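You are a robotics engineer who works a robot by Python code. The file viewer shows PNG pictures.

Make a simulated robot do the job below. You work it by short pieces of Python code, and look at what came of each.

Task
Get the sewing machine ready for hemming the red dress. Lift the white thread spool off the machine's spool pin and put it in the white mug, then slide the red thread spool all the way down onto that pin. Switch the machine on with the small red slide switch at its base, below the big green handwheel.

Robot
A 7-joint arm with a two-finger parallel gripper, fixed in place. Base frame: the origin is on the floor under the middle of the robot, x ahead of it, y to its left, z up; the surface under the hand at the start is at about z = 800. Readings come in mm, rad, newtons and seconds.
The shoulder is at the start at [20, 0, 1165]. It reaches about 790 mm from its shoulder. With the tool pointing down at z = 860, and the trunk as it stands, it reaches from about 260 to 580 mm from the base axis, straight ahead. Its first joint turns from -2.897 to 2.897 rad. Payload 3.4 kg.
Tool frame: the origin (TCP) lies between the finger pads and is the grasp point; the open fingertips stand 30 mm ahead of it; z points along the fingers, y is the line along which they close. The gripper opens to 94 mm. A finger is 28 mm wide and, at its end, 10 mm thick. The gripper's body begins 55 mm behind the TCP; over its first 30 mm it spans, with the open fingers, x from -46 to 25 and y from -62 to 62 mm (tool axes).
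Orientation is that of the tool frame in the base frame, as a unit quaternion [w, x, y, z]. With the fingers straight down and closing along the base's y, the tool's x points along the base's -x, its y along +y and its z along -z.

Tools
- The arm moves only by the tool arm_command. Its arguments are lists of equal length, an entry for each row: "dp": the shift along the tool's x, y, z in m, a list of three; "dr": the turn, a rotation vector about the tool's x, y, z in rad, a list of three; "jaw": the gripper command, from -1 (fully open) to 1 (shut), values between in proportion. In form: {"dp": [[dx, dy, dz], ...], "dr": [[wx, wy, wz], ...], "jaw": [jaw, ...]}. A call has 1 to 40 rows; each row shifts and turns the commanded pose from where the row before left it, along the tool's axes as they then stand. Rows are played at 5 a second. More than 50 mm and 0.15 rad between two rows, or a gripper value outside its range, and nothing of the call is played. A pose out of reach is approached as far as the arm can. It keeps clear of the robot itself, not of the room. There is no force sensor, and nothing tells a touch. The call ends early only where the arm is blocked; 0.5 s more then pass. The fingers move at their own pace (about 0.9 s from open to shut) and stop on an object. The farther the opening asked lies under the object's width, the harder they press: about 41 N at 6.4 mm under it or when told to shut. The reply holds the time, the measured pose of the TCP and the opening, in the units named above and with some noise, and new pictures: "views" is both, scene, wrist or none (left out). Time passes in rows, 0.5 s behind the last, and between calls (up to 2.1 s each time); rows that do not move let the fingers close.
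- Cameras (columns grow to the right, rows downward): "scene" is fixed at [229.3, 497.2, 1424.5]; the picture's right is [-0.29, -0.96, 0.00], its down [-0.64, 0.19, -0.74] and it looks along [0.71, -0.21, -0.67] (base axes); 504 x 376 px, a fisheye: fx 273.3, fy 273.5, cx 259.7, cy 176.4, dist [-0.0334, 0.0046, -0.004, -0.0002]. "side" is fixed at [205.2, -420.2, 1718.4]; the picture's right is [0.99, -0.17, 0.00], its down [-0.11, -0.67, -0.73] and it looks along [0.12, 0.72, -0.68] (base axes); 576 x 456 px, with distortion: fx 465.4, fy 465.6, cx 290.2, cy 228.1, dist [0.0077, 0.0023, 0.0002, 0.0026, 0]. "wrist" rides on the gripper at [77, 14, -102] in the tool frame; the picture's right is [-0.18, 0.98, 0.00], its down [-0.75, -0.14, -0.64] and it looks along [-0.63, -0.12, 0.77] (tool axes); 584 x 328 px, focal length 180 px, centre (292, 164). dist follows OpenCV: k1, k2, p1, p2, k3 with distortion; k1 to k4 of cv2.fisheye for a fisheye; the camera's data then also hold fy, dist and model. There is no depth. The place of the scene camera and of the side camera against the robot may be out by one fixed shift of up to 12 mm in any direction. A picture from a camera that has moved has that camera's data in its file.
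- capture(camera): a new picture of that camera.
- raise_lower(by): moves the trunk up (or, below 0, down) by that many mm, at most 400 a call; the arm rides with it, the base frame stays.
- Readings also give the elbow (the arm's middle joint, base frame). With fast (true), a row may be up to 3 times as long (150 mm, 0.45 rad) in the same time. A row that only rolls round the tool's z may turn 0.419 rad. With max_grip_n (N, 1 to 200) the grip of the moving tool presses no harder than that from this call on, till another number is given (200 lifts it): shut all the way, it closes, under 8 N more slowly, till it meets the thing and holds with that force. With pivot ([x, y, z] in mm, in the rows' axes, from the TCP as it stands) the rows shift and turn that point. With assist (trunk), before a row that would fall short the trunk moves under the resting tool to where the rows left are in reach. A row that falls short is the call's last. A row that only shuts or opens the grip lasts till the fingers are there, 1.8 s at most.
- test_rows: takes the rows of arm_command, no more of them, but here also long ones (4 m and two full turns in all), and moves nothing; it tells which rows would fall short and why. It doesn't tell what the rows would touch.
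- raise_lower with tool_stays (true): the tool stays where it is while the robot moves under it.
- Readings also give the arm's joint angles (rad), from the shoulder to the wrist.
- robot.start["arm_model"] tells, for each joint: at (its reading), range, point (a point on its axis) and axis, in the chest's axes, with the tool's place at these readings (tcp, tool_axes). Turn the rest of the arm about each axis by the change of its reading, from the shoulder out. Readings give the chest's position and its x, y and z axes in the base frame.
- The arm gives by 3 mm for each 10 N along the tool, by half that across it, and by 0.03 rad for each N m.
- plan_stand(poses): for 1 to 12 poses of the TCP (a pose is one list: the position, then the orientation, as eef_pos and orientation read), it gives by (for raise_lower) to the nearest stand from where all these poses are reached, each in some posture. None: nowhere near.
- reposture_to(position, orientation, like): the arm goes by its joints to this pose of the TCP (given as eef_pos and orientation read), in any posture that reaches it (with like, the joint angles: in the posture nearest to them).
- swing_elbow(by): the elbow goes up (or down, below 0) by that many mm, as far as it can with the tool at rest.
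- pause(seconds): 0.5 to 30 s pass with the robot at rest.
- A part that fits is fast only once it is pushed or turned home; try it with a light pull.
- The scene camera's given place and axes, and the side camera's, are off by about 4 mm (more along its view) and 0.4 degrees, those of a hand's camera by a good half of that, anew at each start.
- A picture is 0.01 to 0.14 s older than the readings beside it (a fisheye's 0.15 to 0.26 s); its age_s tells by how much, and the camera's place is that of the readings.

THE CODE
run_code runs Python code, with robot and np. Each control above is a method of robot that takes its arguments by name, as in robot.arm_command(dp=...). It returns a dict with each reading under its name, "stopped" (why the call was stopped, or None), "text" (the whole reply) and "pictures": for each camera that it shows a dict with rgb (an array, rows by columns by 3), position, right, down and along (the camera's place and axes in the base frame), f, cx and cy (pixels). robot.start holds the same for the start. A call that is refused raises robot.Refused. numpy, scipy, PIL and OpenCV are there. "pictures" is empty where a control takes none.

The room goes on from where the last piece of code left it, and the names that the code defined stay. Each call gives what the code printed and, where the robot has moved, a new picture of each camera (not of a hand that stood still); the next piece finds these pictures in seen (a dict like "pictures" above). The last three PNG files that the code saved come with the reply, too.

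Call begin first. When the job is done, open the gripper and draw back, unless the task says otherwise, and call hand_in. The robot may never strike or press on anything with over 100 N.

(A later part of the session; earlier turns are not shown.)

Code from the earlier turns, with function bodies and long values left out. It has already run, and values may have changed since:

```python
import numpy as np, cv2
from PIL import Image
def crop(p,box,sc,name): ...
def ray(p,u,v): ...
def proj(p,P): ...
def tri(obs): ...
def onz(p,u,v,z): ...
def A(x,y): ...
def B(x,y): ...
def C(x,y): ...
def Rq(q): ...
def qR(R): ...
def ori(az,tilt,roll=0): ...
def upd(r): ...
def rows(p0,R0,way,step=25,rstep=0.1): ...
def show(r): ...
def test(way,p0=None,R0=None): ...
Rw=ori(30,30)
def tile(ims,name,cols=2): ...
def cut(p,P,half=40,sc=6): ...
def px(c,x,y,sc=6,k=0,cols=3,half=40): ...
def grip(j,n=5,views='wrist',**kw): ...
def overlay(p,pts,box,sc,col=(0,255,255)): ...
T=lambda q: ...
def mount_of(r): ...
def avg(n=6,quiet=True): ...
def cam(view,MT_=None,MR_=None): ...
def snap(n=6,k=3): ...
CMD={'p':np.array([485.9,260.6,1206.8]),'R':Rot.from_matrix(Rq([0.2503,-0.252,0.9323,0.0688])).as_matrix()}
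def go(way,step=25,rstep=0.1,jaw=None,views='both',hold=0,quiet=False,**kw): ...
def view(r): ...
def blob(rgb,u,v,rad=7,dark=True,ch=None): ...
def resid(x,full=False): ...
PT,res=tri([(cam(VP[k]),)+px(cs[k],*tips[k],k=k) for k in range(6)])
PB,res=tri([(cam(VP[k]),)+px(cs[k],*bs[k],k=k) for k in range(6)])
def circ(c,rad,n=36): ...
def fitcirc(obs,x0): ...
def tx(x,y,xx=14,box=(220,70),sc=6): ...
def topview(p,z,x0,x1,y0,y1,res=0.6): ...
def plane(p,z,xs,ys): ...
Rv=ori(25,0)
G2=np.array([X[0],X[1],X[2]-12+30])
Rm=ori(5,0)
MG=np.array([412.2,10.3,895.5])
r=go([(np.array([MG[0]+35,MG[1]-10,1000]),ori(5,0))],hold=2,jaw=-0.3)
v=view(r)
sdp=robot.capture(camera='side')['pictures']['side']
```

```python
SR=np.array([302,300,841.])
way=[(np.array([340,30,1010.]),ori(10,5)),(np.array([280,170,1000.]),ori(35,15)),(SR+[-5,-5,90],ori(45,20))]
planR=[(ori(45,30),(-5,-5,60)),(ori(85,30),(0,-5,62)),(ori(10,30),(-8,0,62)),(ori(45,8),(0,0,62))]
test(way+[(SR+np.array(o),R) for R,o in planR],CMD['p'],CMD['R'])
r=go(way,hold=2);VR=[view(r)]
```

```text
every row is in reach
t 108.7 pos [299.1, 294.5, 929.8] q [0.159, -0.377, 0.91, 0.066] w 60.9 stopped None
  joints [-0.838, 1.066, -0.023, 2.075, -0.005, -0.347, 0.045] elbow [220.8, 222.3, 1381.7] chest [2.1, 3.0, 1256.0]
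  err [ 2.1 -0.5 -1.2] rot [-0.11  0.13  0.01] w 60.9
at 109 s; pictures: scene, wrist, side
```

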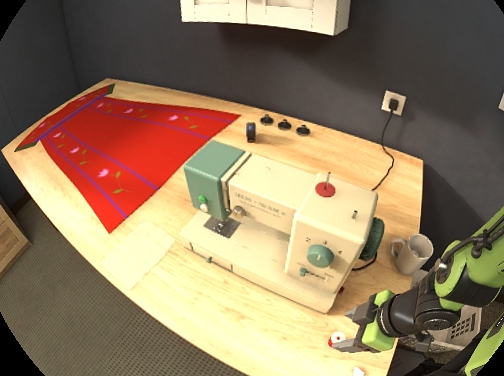

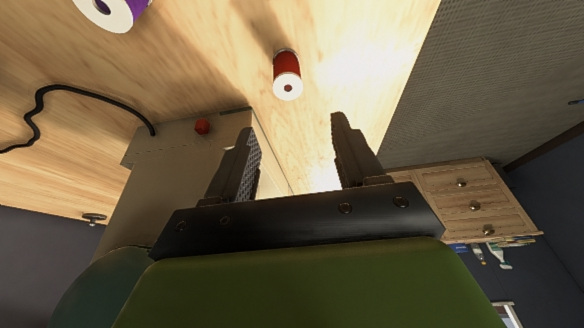

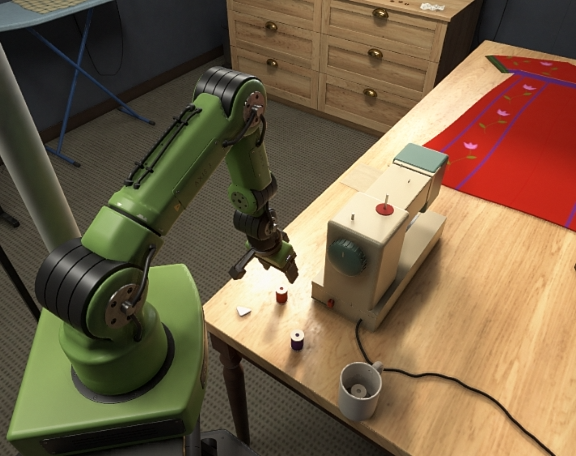

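```python
for R,o in planR:
    r=go([(SR+np.array(o),R)],hold=2,quiet=True,views='wrist'); VR.append(view(r))
cs=[cut(cam(v),[302,300,822],40,6) for v in VR]
tile([c[0] for c in cs],'a.png',3)
```

```text
err [ 0.6 -1.  -1.8] rot [ 0.05 -0.1  -0.06] w 60.9
  err [ 0.  -0.9 -1.8] rot [-0.15 -0.21  0.16] w 60.9
  err [ 1.3 -1.9 -2. ] rot [ 0.04 -0.13  0.1 ] w 60.9
  err [ 0.6 -0.5  0.3] rot [-0.03 -0.46  0.14] w 60.9
at 117 s; pictures: scene, wrist, side, a.png
```

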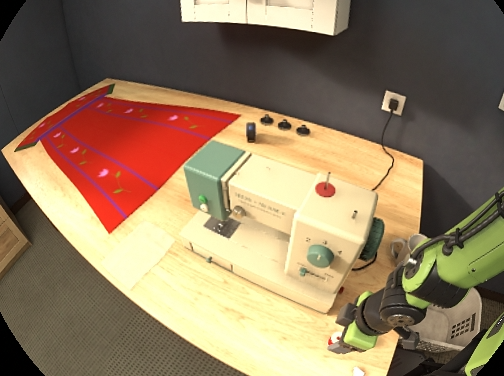

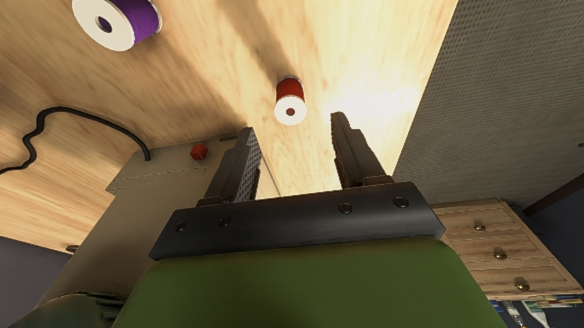

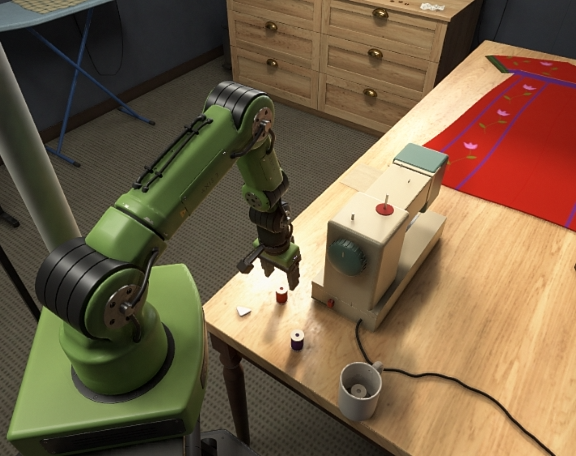

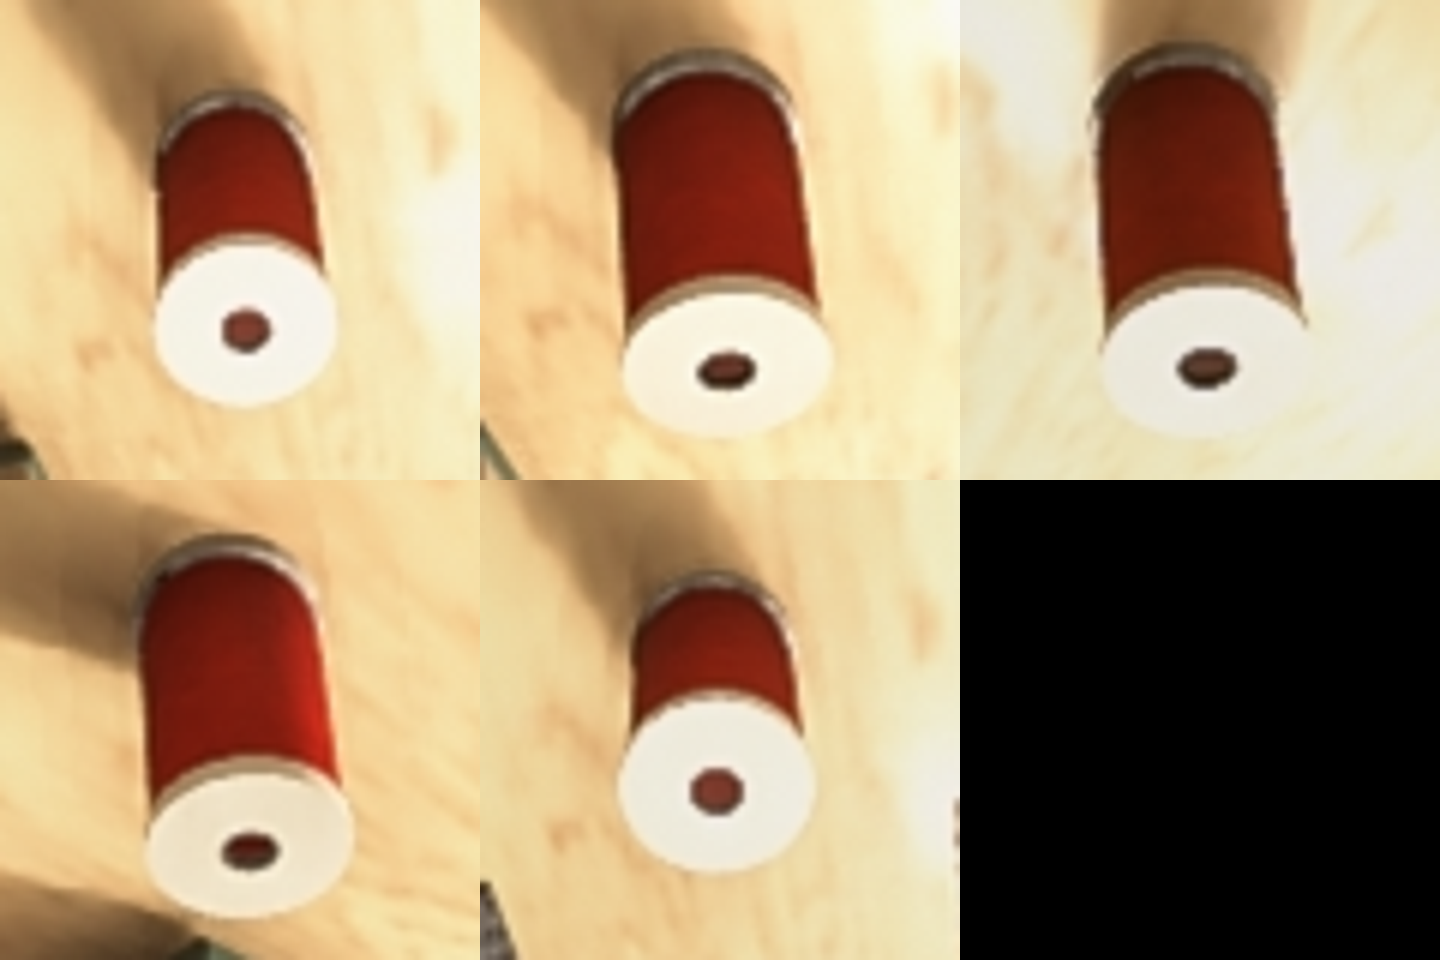

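```python
pts=[(246,330),(726,370),(1207,368),(250,851),(717,791)]
hp=[blob(VR[k]['rgb'],*px(cs[k],*pts[k],k=k),rad=7.5) for k in range(5)]
print(np.round(hp,2),np.round([px(cs[k],*pts[k],k=k) for k in range(5)],2))
XR,res=tri([(cam(VR[k]),)+tuple(hp[k]) for k in range(5)]);print(XR,res)
Rr=ori(45,30)
GR=XR+[0,0,-12]-19*Rr[:,2];print(GR)
r=go([(GR+[0,0,55],Rr)],quiet=True,views='none')
r=go([(GR,Rr)],step=8,hold=2);Vr0=view(r)
overlay(cam(Vr0),np.vstack([circ(XR,15,24),[XR],circ([XR[0],XR[1],799.5],15,24)]),(230,70,360,200),8).save('a.png')
```

```text
[[287.52  87.68]
 [286.63 100.41]
 [286.67  95.91]
 [286.24  99.46]
 [290.01 111.49]] [[287.58  87.58]
 [286.58 100.25]
 [286.75  95.92]
 [286.25  99.42]
 [290.08 111.42]]
[303.  299.2 844.9] [0.2, 0.4, 0.3, 0.4, 0.9]
[296.28248558 292.48248558 849.35448267]
  err [ 0.6 -0.5 -0.3] rot [-0.01 -0.24 -0.1 ] w 60.9
t 120.5 pos [298.1, 291.0, 848.7] q [0.241, -0.369, 0.892, 0.098] w 60.9 stopped None
  joints [-0.829, 1.374, -0.002, 1.995, 0.031, -0.754, 0.058] elbow [237.3, 237.1, 1285.6] chest [1.4, 3.1, 1255.4]
  err [ 1.8 -1.5 -0.7] rot [-0.01 -0.24 -0.1 ] w 60.9
at 121 s; pictures: scene, wrist, side, a.png
```

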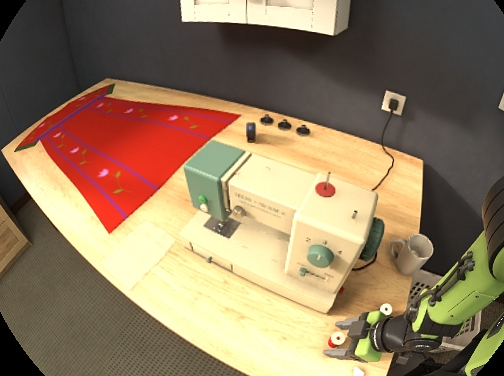

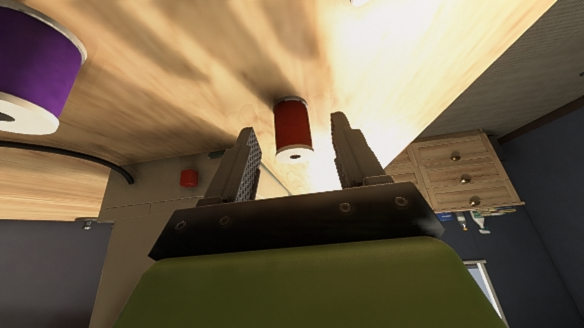

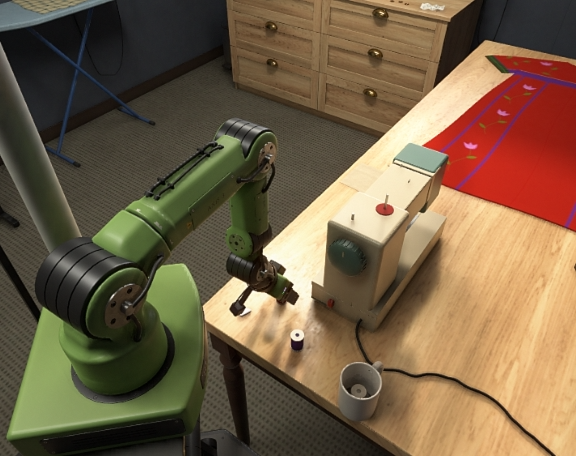

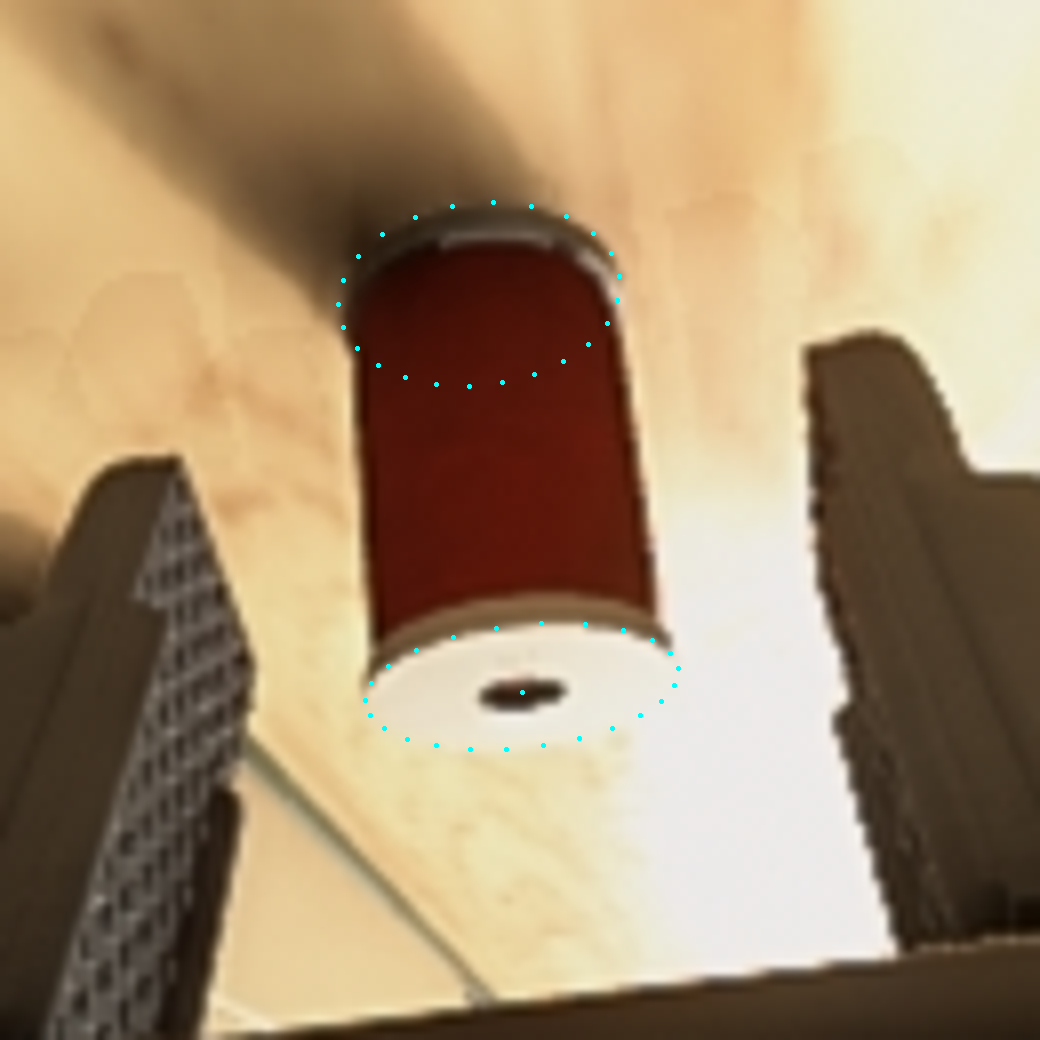

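```python
ax=Rr.T@np.array([0,0,1.])
topT=Rr.T@(XR-GR); botT=topT-45*ax
print(topT,botT)
def held(v):
    t=v['p']+v['R']@topT;b=v['p']+v['R']@botT
    e1=v['R']@np.array([0,1,0.]);e2=np.cross(v['R']@ax,e1);a=np.linspace(0,2*np.pi,24,endpoint=False)[:,None]
    ring=15*(np.cos(a)*e1+np.sin(a)*e2)
    return np.vstack([t+ring,[t],b+ring,[b]])
r=grip(1.0,n=8,max_grip_n=18);Vr1=view(r)
r=go([(GR+[0,0,40],Rr)],step=6,hold=1);Vr2=view(r)
tile([overlay(cam(v),held(v),(245,80,345,190),8) for v in (Vr1,Vr2)],'a.png')
```

```text
[-6.00000000e+00 -4.78912387e-16  8.60769515e+00] [ 1.65000000e+01 -4.78912387e-16  4.75788383e+01]
t 124.3 pos [297.8, 290.8, 848.9] q [0.238, -0.37, 0.893, 0.098] w 28.9 stopped None
  joints [-0.827, 1.37, -0.002, 1.995, 0.026, -0.745, 0.054] elbow [237.1, 238.1, 1284.5] chest [1.3, 3.2, 1255.4]
t 126.1 pos [297.8, 291.4, 888.6] q [0.238, -0.37, 0.893, 0.098] w 28.9 stopped None
  joints [-0.826, 1.243, 0.002, 2.096, 0.03, -0.719, 0.052] elbow [233.2, 229.8, 1328.3] chest [1.2, 3.1, 1255.4]
  err [ 1.5 -1.1 -0.8] rot [-0.17  0.08 -0.  ] w 28.9
at 126 s; pictures: scene, wrist, side, a.png
```

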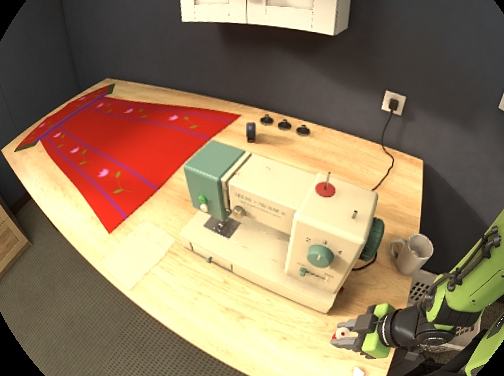

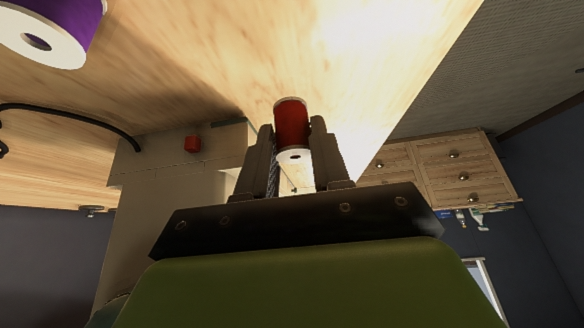

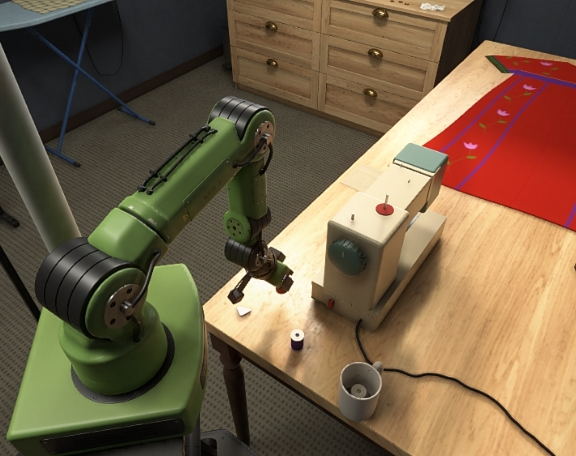

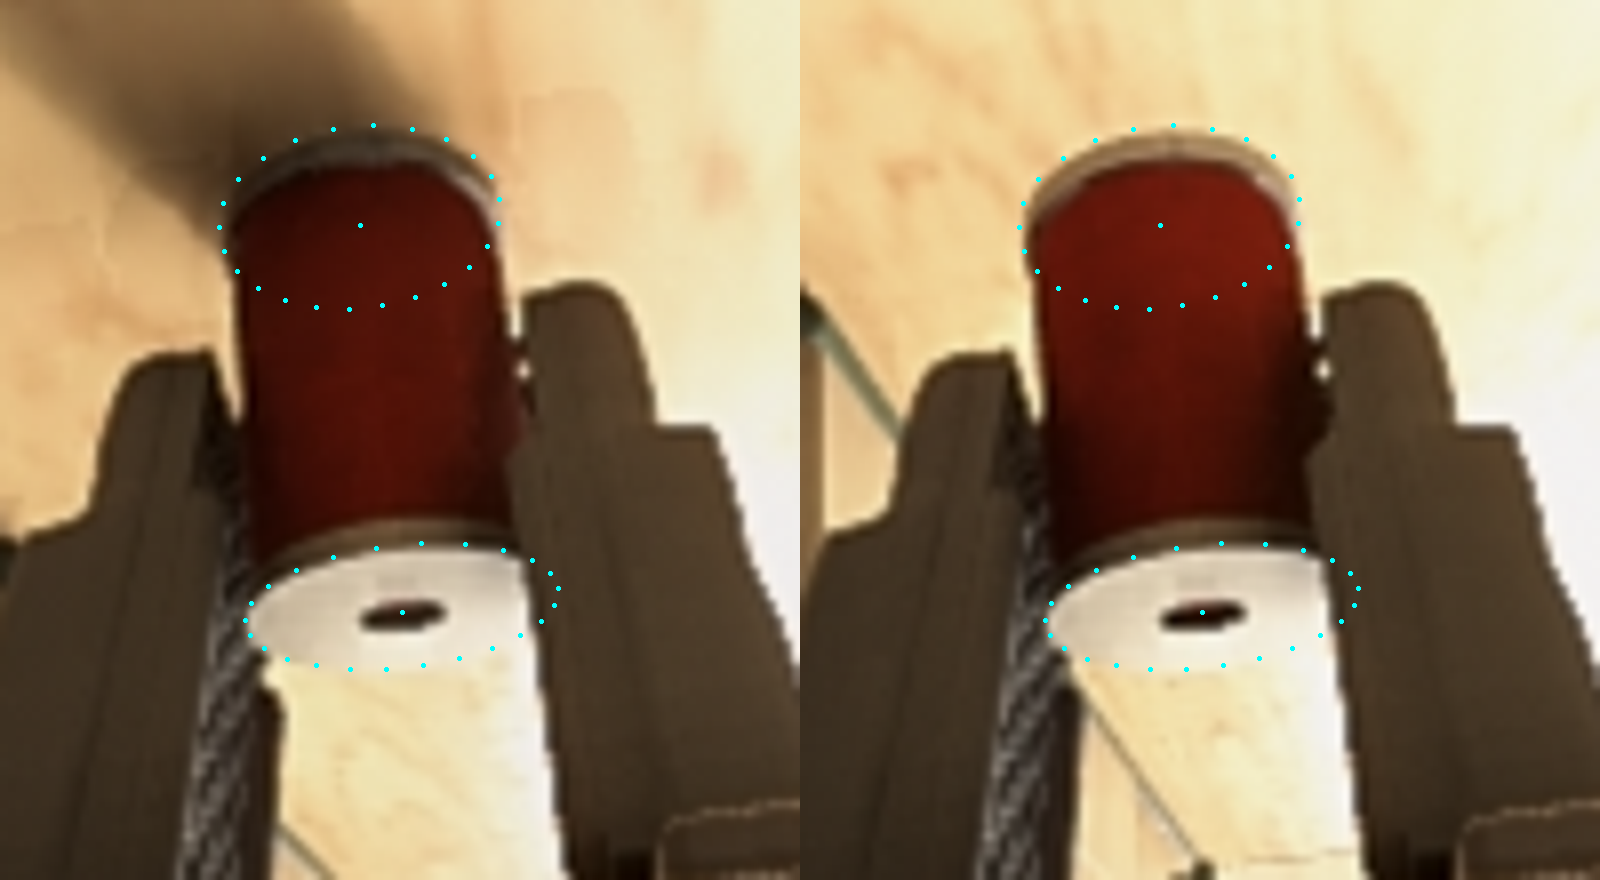

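```python
PIN=np.array([523.6,283.65])
def over(zb,d=(0,0),R=Rw): return np.array([PIN[0]+d[0],PIN[1]+d[1],zb])-R@botT
way=[(np.array([290,280,1000.]),Rr),(np.array([300,260,1230.]),ori(38,30)),(over(1175),Rw)]
test(way+[(over(1079),Rw)],CMD['p'],CMD['R'])
r=go(way,quiet=True,views='none')
r=go([(over(1130),Rw)],step=8,hold=2);Vi=view(r)
overlay(cam(Vi),np.vstack([held(Vi),[PT,PB]]),(245,30,345,180),7).save('a.png')
crop(r['pictures']['scene'],(295,130,375,210),10,'b.png')
crop(robot.capture(camera='side')['pictures']['side'],(350,150,430,230),10,'c.png')
```

```text
every row is in reach
  err [ 1.5 -0.8  0.4] rot [-0.05 -0.13 -0.14] w 29.0
t 134.1 pos [517.6, 278.6, 1179.3] q [0.251, -0.249, 0.933, 0.066] w 29.0 stopped None
  joints [-0.565, 0.705, -0.124, 1.484, -0.103, 0.428, 0.04] elbow [221.1, 120.5, 1479.6] chest [3.5, 2.1, 1254.7]
  err [ 2.2 -0.3 -0.2] rot [-0.05 -0.13 -0.14] w 29.0
at 134 s; pictures: scene, wrist, side, a.png, b.png, c.png
```

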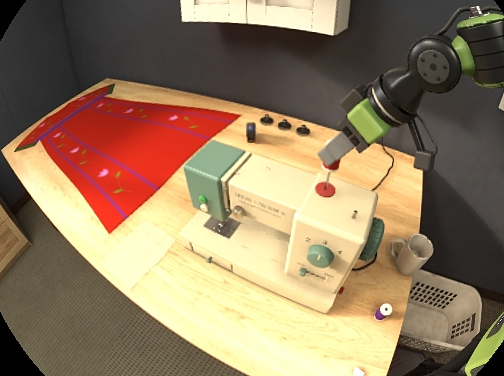

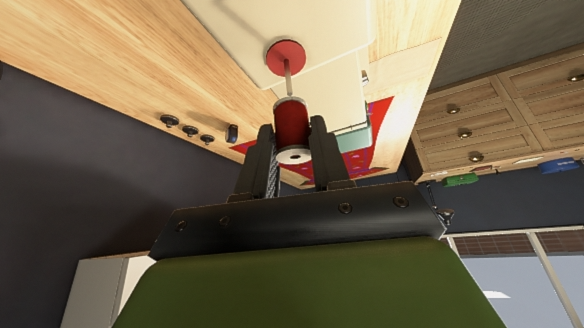

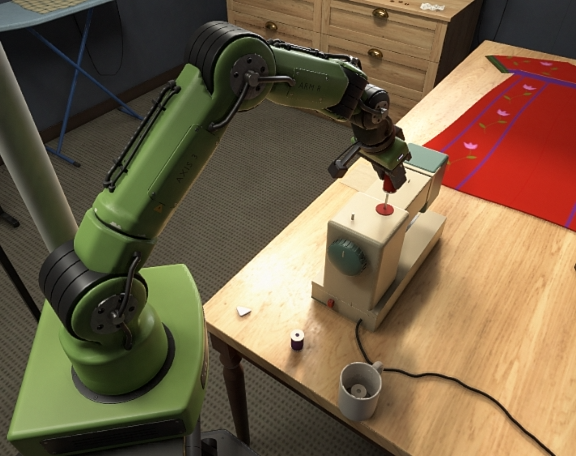

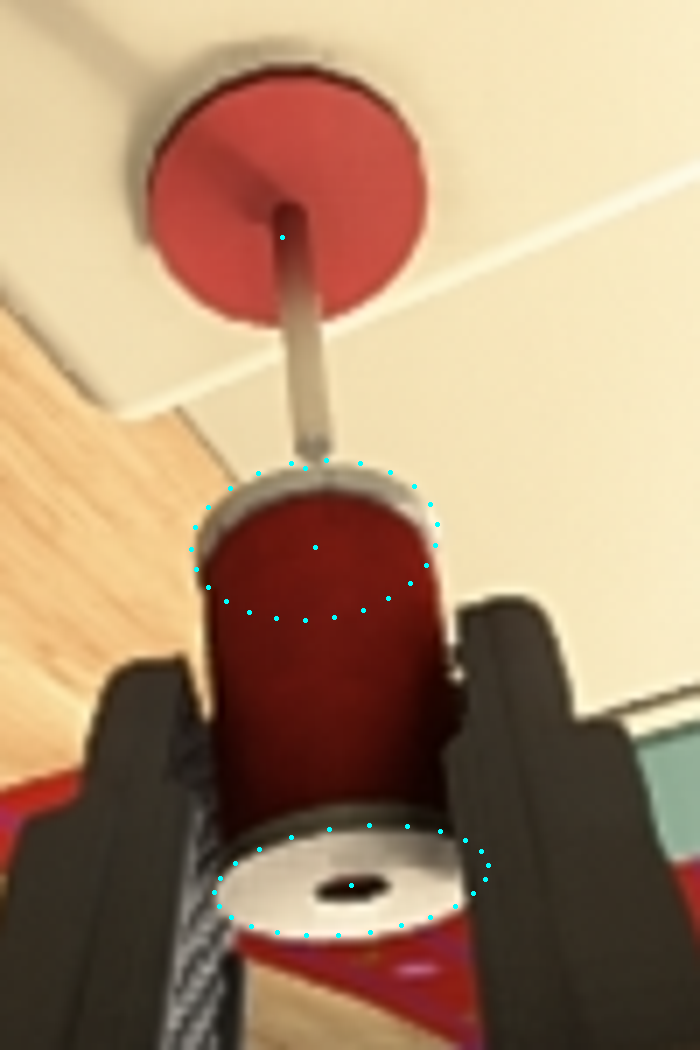

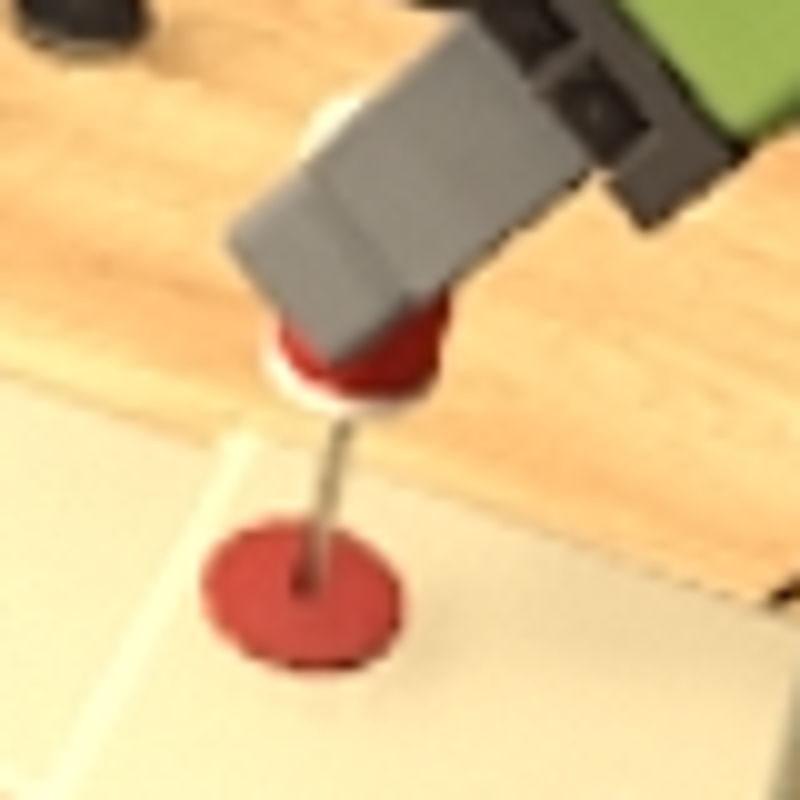

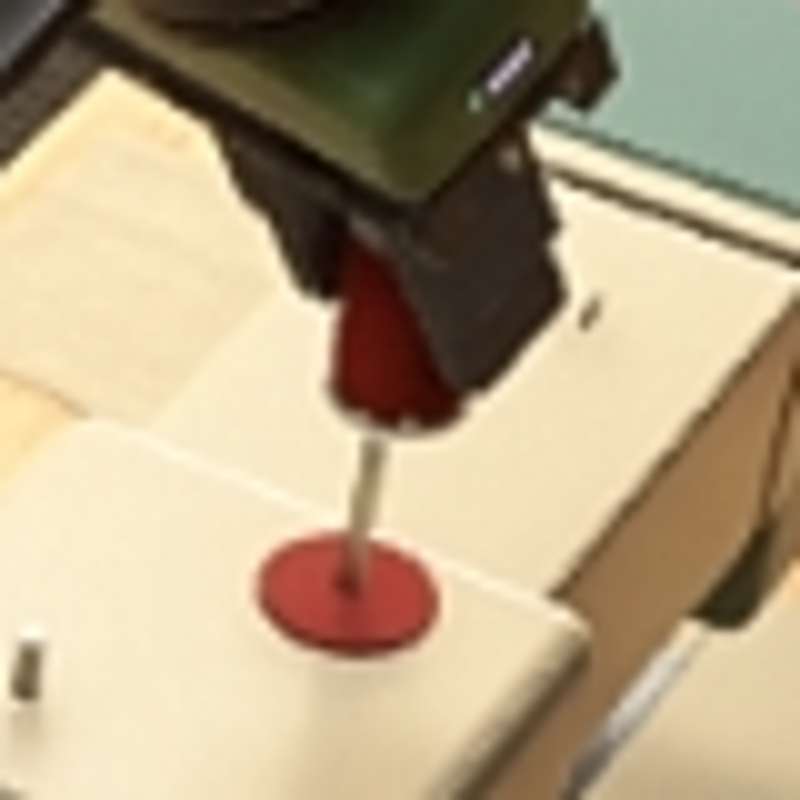

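```python
VQ=[Vi]
for R in (ori(70,30),ori(-10,30),Rw):
    r=go([(over(1136,R=R),R)],hold=2,quiet=True,views='wrist'); VQ.append(view(r))
cs=[cut(cam(v),[523.1,283.6,1098],40,8) for v in VQ]
tile([c[0] for c in cs],'a.png',2)
```

```text
err [ 1.  -0.5  0. ] rot [ 0.06 -0.41  0.08] w 29.0
  err [-0.2 -0.5 -0.2] rot [-0.16 -0.26 -0.14] w 29.0
  err [ 0.6 -0.1 -0.4] rot [0.08 0.02 0.14] w 29.0
at 142 s; pictures: scene, wrist, side, a.png
```

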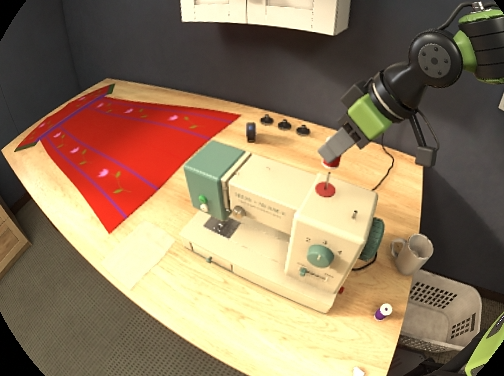

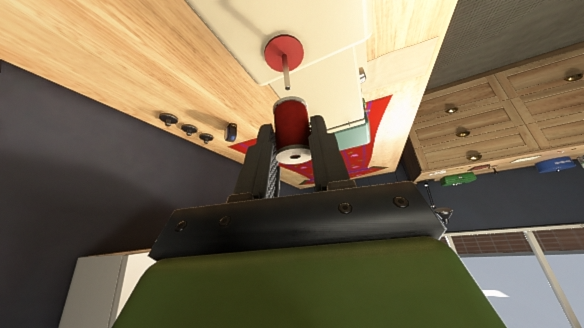

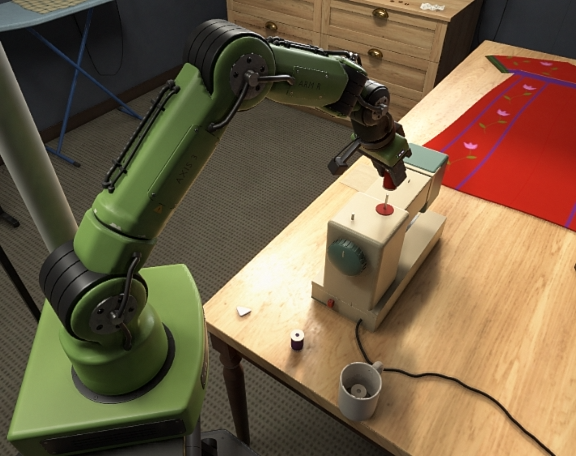

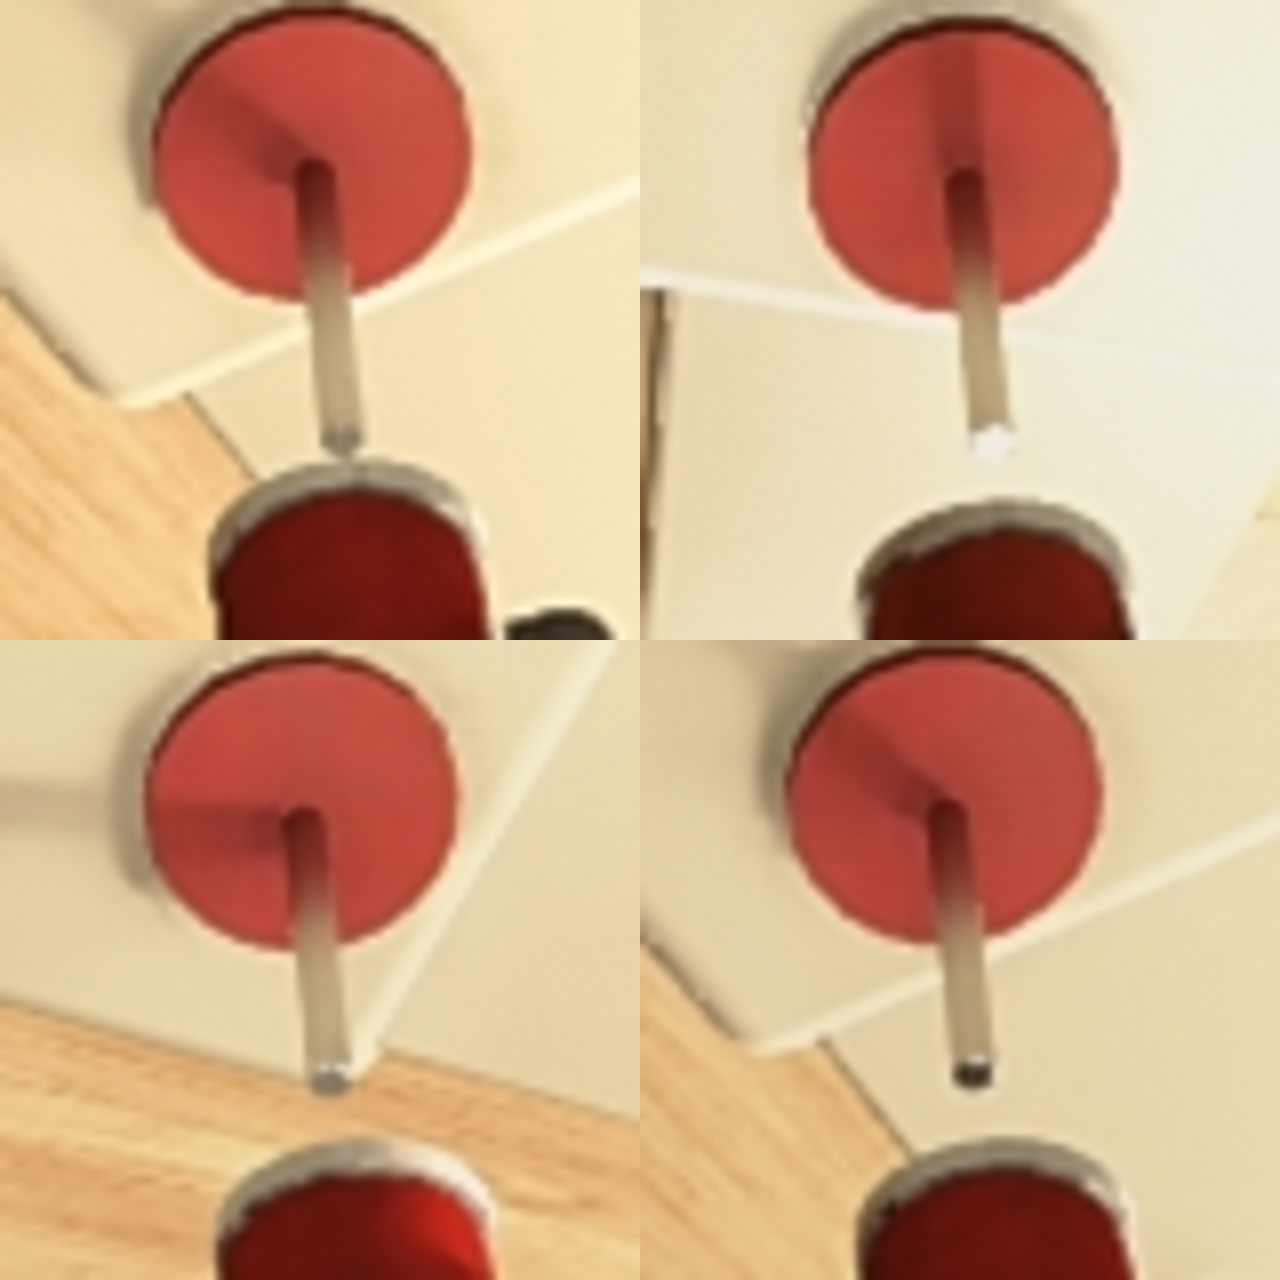

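```python
tips=[(342,440),(991,444),(329,1082),(973,1075)];bs=[(314,175),(964,185),(303,824),(946,816)]
ot=[(cam(VQ[k]),)+px(cs[k],*tips[k],k=k,sc=8,cols=2) for k in range(4)]
obb=[(cam(VQ[k]),)+px(cs[k],*bs[k],k=k,sc=8,cols=2) for k in range(4)]
print(tri(ot),tri(obb));print(tri(ot[1:]),tri(obb[1:]))
for a,b in zip(ot,obb): print(onz(*a,1117.6),onz(*b,1078.9))
```

```text
(array([ 521.6,  283.3, 1116.7]), [0.6, 0.2, 0.2, 0.8]) (array([ 521.5,  283.4, 1077.5]), [0.6, 0.1, 0.4, 0.9])
(array([ 521.7,  283.1, 1116.8]), [0.4, 0.3, 0.6]) (array([ 521.6,  283.2, 1077.5]), [0.3, 0.5, 0.7])
[ 520.4  283.4 1117.6] [ 520.2  283.5 1078.9]
[ 521.4  282.8 1117.6] [ 520.9  282.5 1078.9]
[ 521.   283.6 1117.6] [ 520.9  283.8 1078.9]
[ 520.6  282.1 1117.6] [ 520.3  282.1 1078.9]
at 142 s; pictures: none, as the robot has not moved
```

```python
PIN=np.array([521.3,282.7]);PT2=np.r_[PIN,1116.8];PB2=np.r_[PIN,1077.5]
r=go([(over(1130),Rw)],step=3,hold=2,quiet=True,views='wrist');V1=view(r)
r=go([(over(1120),Rw)],step=3,hold=2);V2=view(r)
tile([overlay(cam(v),np.vstack([held(v),[PT2,PB2,(PT2+PB2)/2]]),(255,35,325,135),10) for v in (V1,V2)],'a.png')
def zoom2():
    a=robot.capture(camera='scene')['pictures']['scene'];b=robot.capture(camera='side')['pictures']['side']
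    tile([Image.fromarray(a['rgb']).crop((300,145,360,205)).resize((720,720),Image.BICUBIC),Image.fromarray(b['rgb']).crop((357,165,417,225)).resize((720,720),Image.BICUBIC)],'b.png')
zoom2()
```

```text
err [-0.8 -1.6  0.2] rot [ 0.06 -0.1  -0.11] w 29.0
t 143.9 pos [514.6, 277.0, 1170.0] q [0.251, -0.249, 0.933, 0.067] w 29.0 stopped None
  joints [-0.552, 0.71, -0.094, 1.513, -0.082, 0.391, 0.026] elbow [221.1, 120.6, 1476.7] chest [3.5, 2.2, 1254.7]
  err [ 1.5 -0.9  0.5] rot [ 0.06 -0.1  -0.11] w 29.0
at 144 s; pictures: scene, wrist, side, a.png, b.png
```

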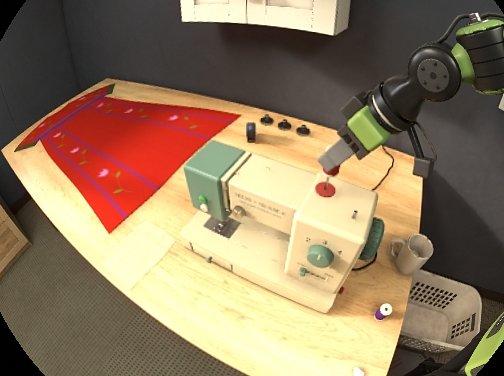

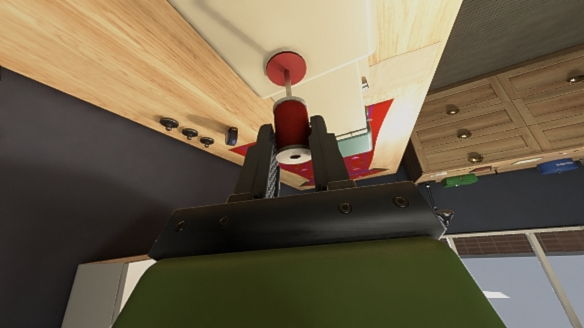

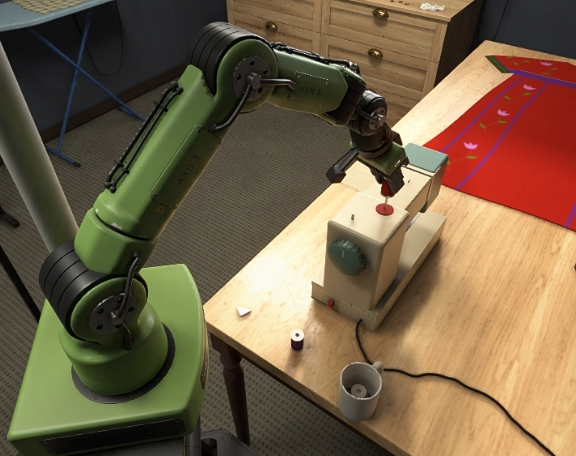

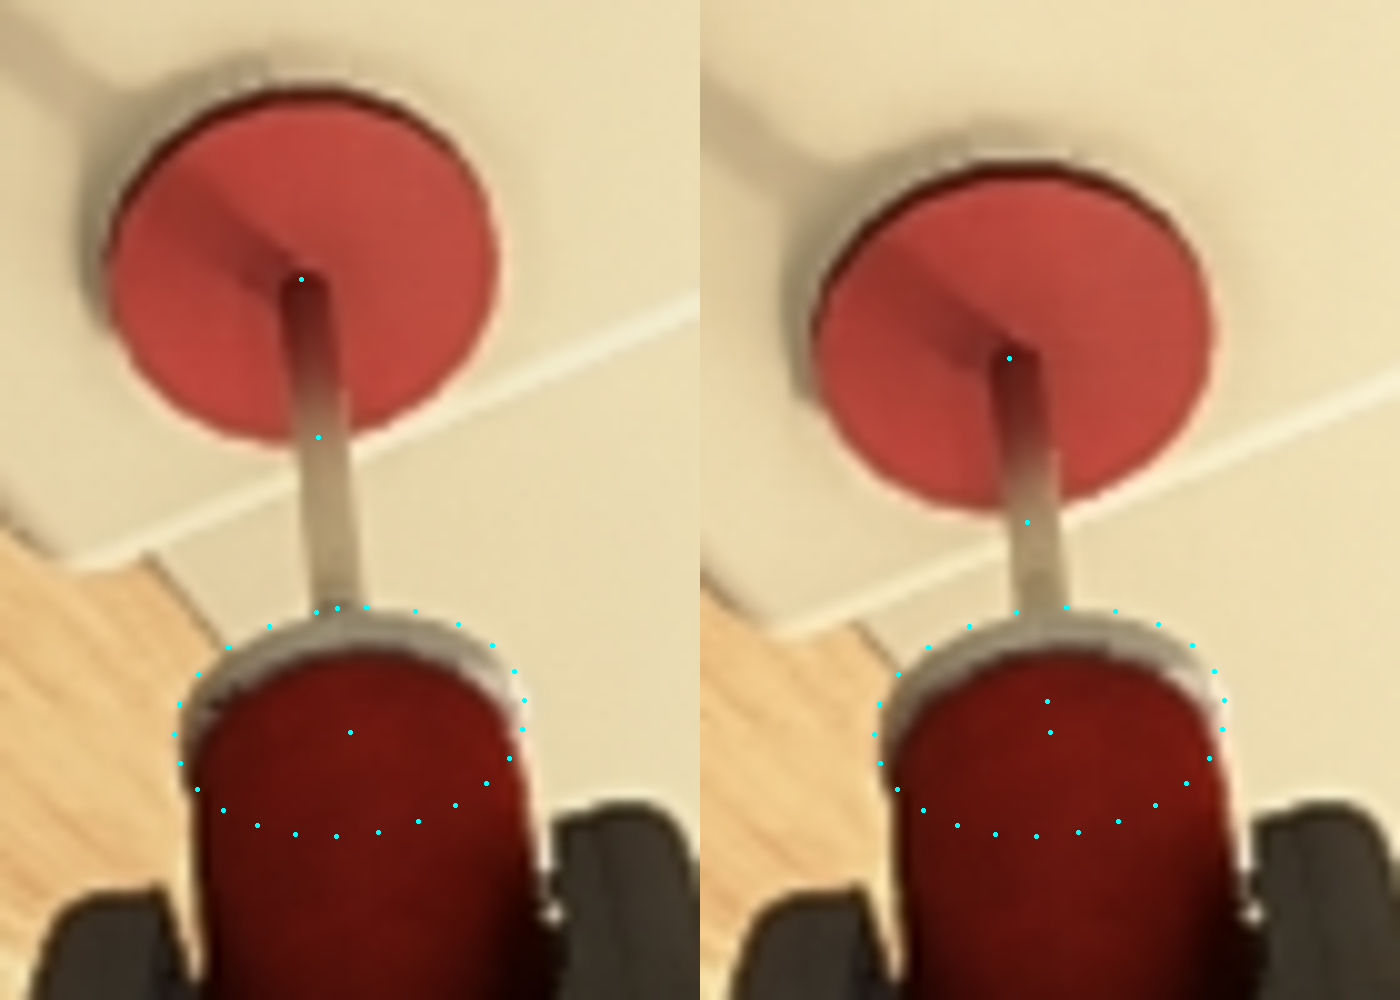

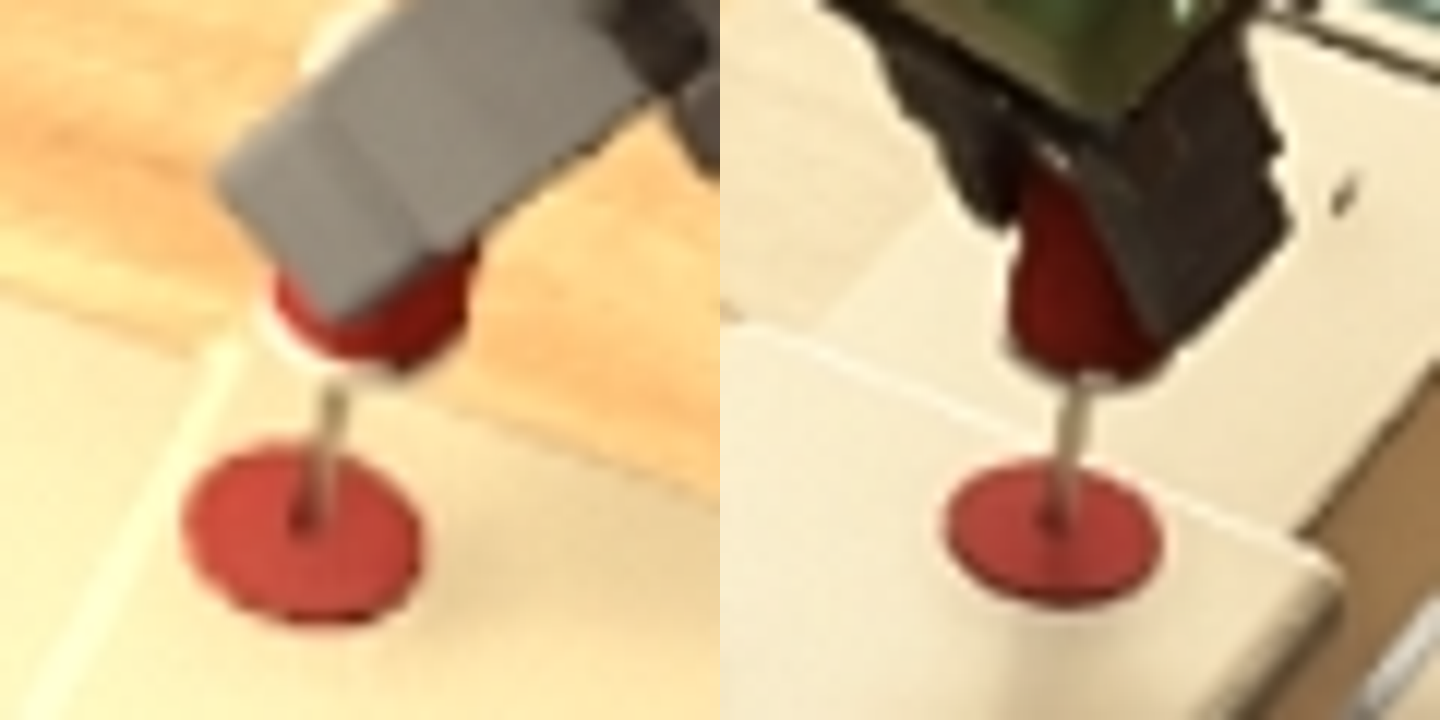

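```python
PIN=PIN+0.3*np.array([-0.5,0.866]);PT2=np.r_[PIN,1116.8];PB2=np.r_[PIN,1077.5]
r=go([(over(1115),Rw)],step=1.2,hold=2,quiet=True,views='wrist');V1=view(r)
r=go([(over(1111),Rw)],step=1.2,hold=2);V2=view(r)
tile([overlay(cam(v),np.vstack([held(v),[PT2,PB2]]),(250,45,335,175),8) for v in (V1,V2)],'a.png')
```

```text
err [1.2 0.5 0.5] rot [ 0.06 -0.1  -0.11] w 28.5
t 146.7 pos [514.2, 278.2, 1160.3] q [0.251, -0.249, 0.933, 0.067] w 28.5 stopped None
  joints [-0.553, 0.726, -0.093, 1.52, -0.08, 0.367, 0.026] elbow [223.8, 123.9, 1471.5] chest [3.5, 2.2, 1254.7]
  err [ 1.3 -0.  -0.2] rot [ 0.06 -0.1  -0.11] w 28.5
at 147 s; pictures: scene, wrist, side, a.png
```

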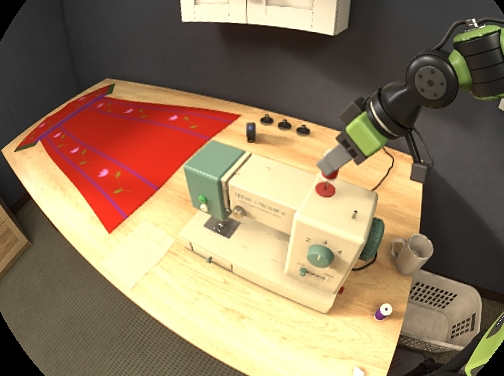

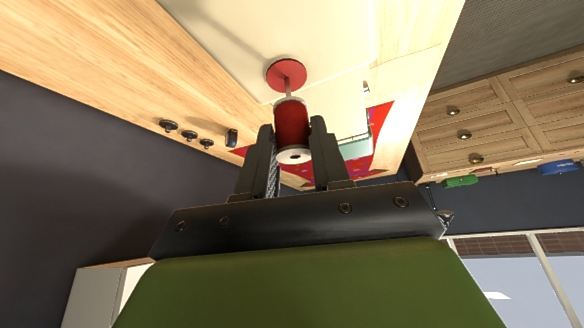

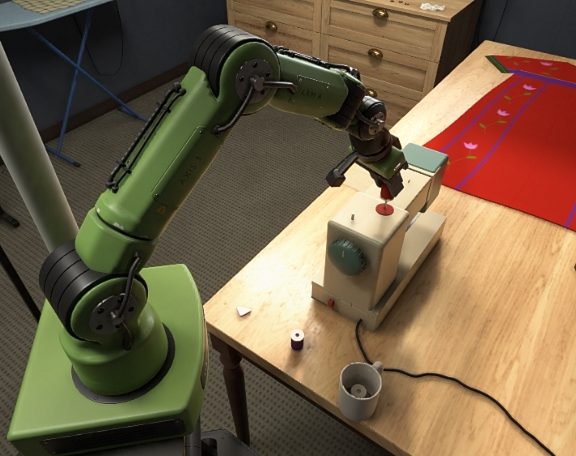

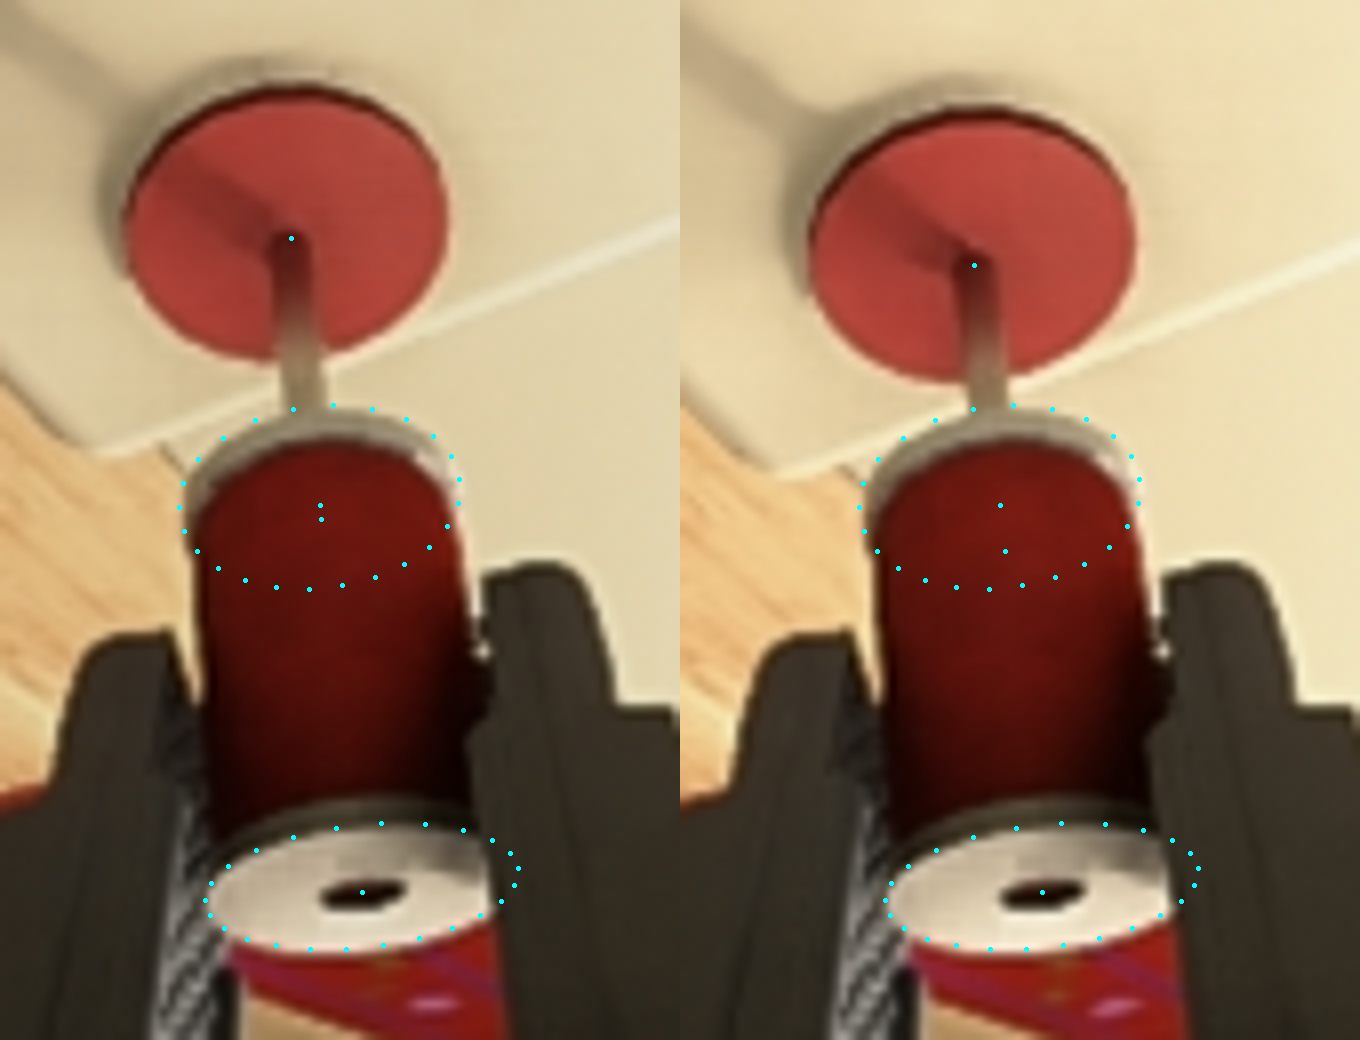

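```python
r=go([(over(1095),Rw)],step=2,hold=2,quiet=True,views='wrist');V1=view(r)
r=go([(over(1077.7),Rw)],step=2,hold=2);V2=view(r)
tile([overlay(cam(v),np.vstack([held(v),[PT2,PB2]]),(250,55,335,175),8) for v in (V1,V2)],'a.png')
```

```text
err [ 1.   0.2 -0.6] rot [ 0.06 -0.1  -0.11] w 28.5
t 151.1 pos [514.4, 278.3, 1127.3] q [0.251, -0.249, 0.933, 0.067] w 28.5 stopped None
  joints [-0.578, 0.789, -0.138, 1.552, -0.11, 0.274, 0.044] elbow [232.9, 133.8, 1459.9] chest [2.8, 2.1, 1255.5]
  err [1.5 0.1 0.1] rot [ 0.06 -0.1  -0.11] w 28.5
at 151 s; pictures: scene, wrist, side, a.png
```

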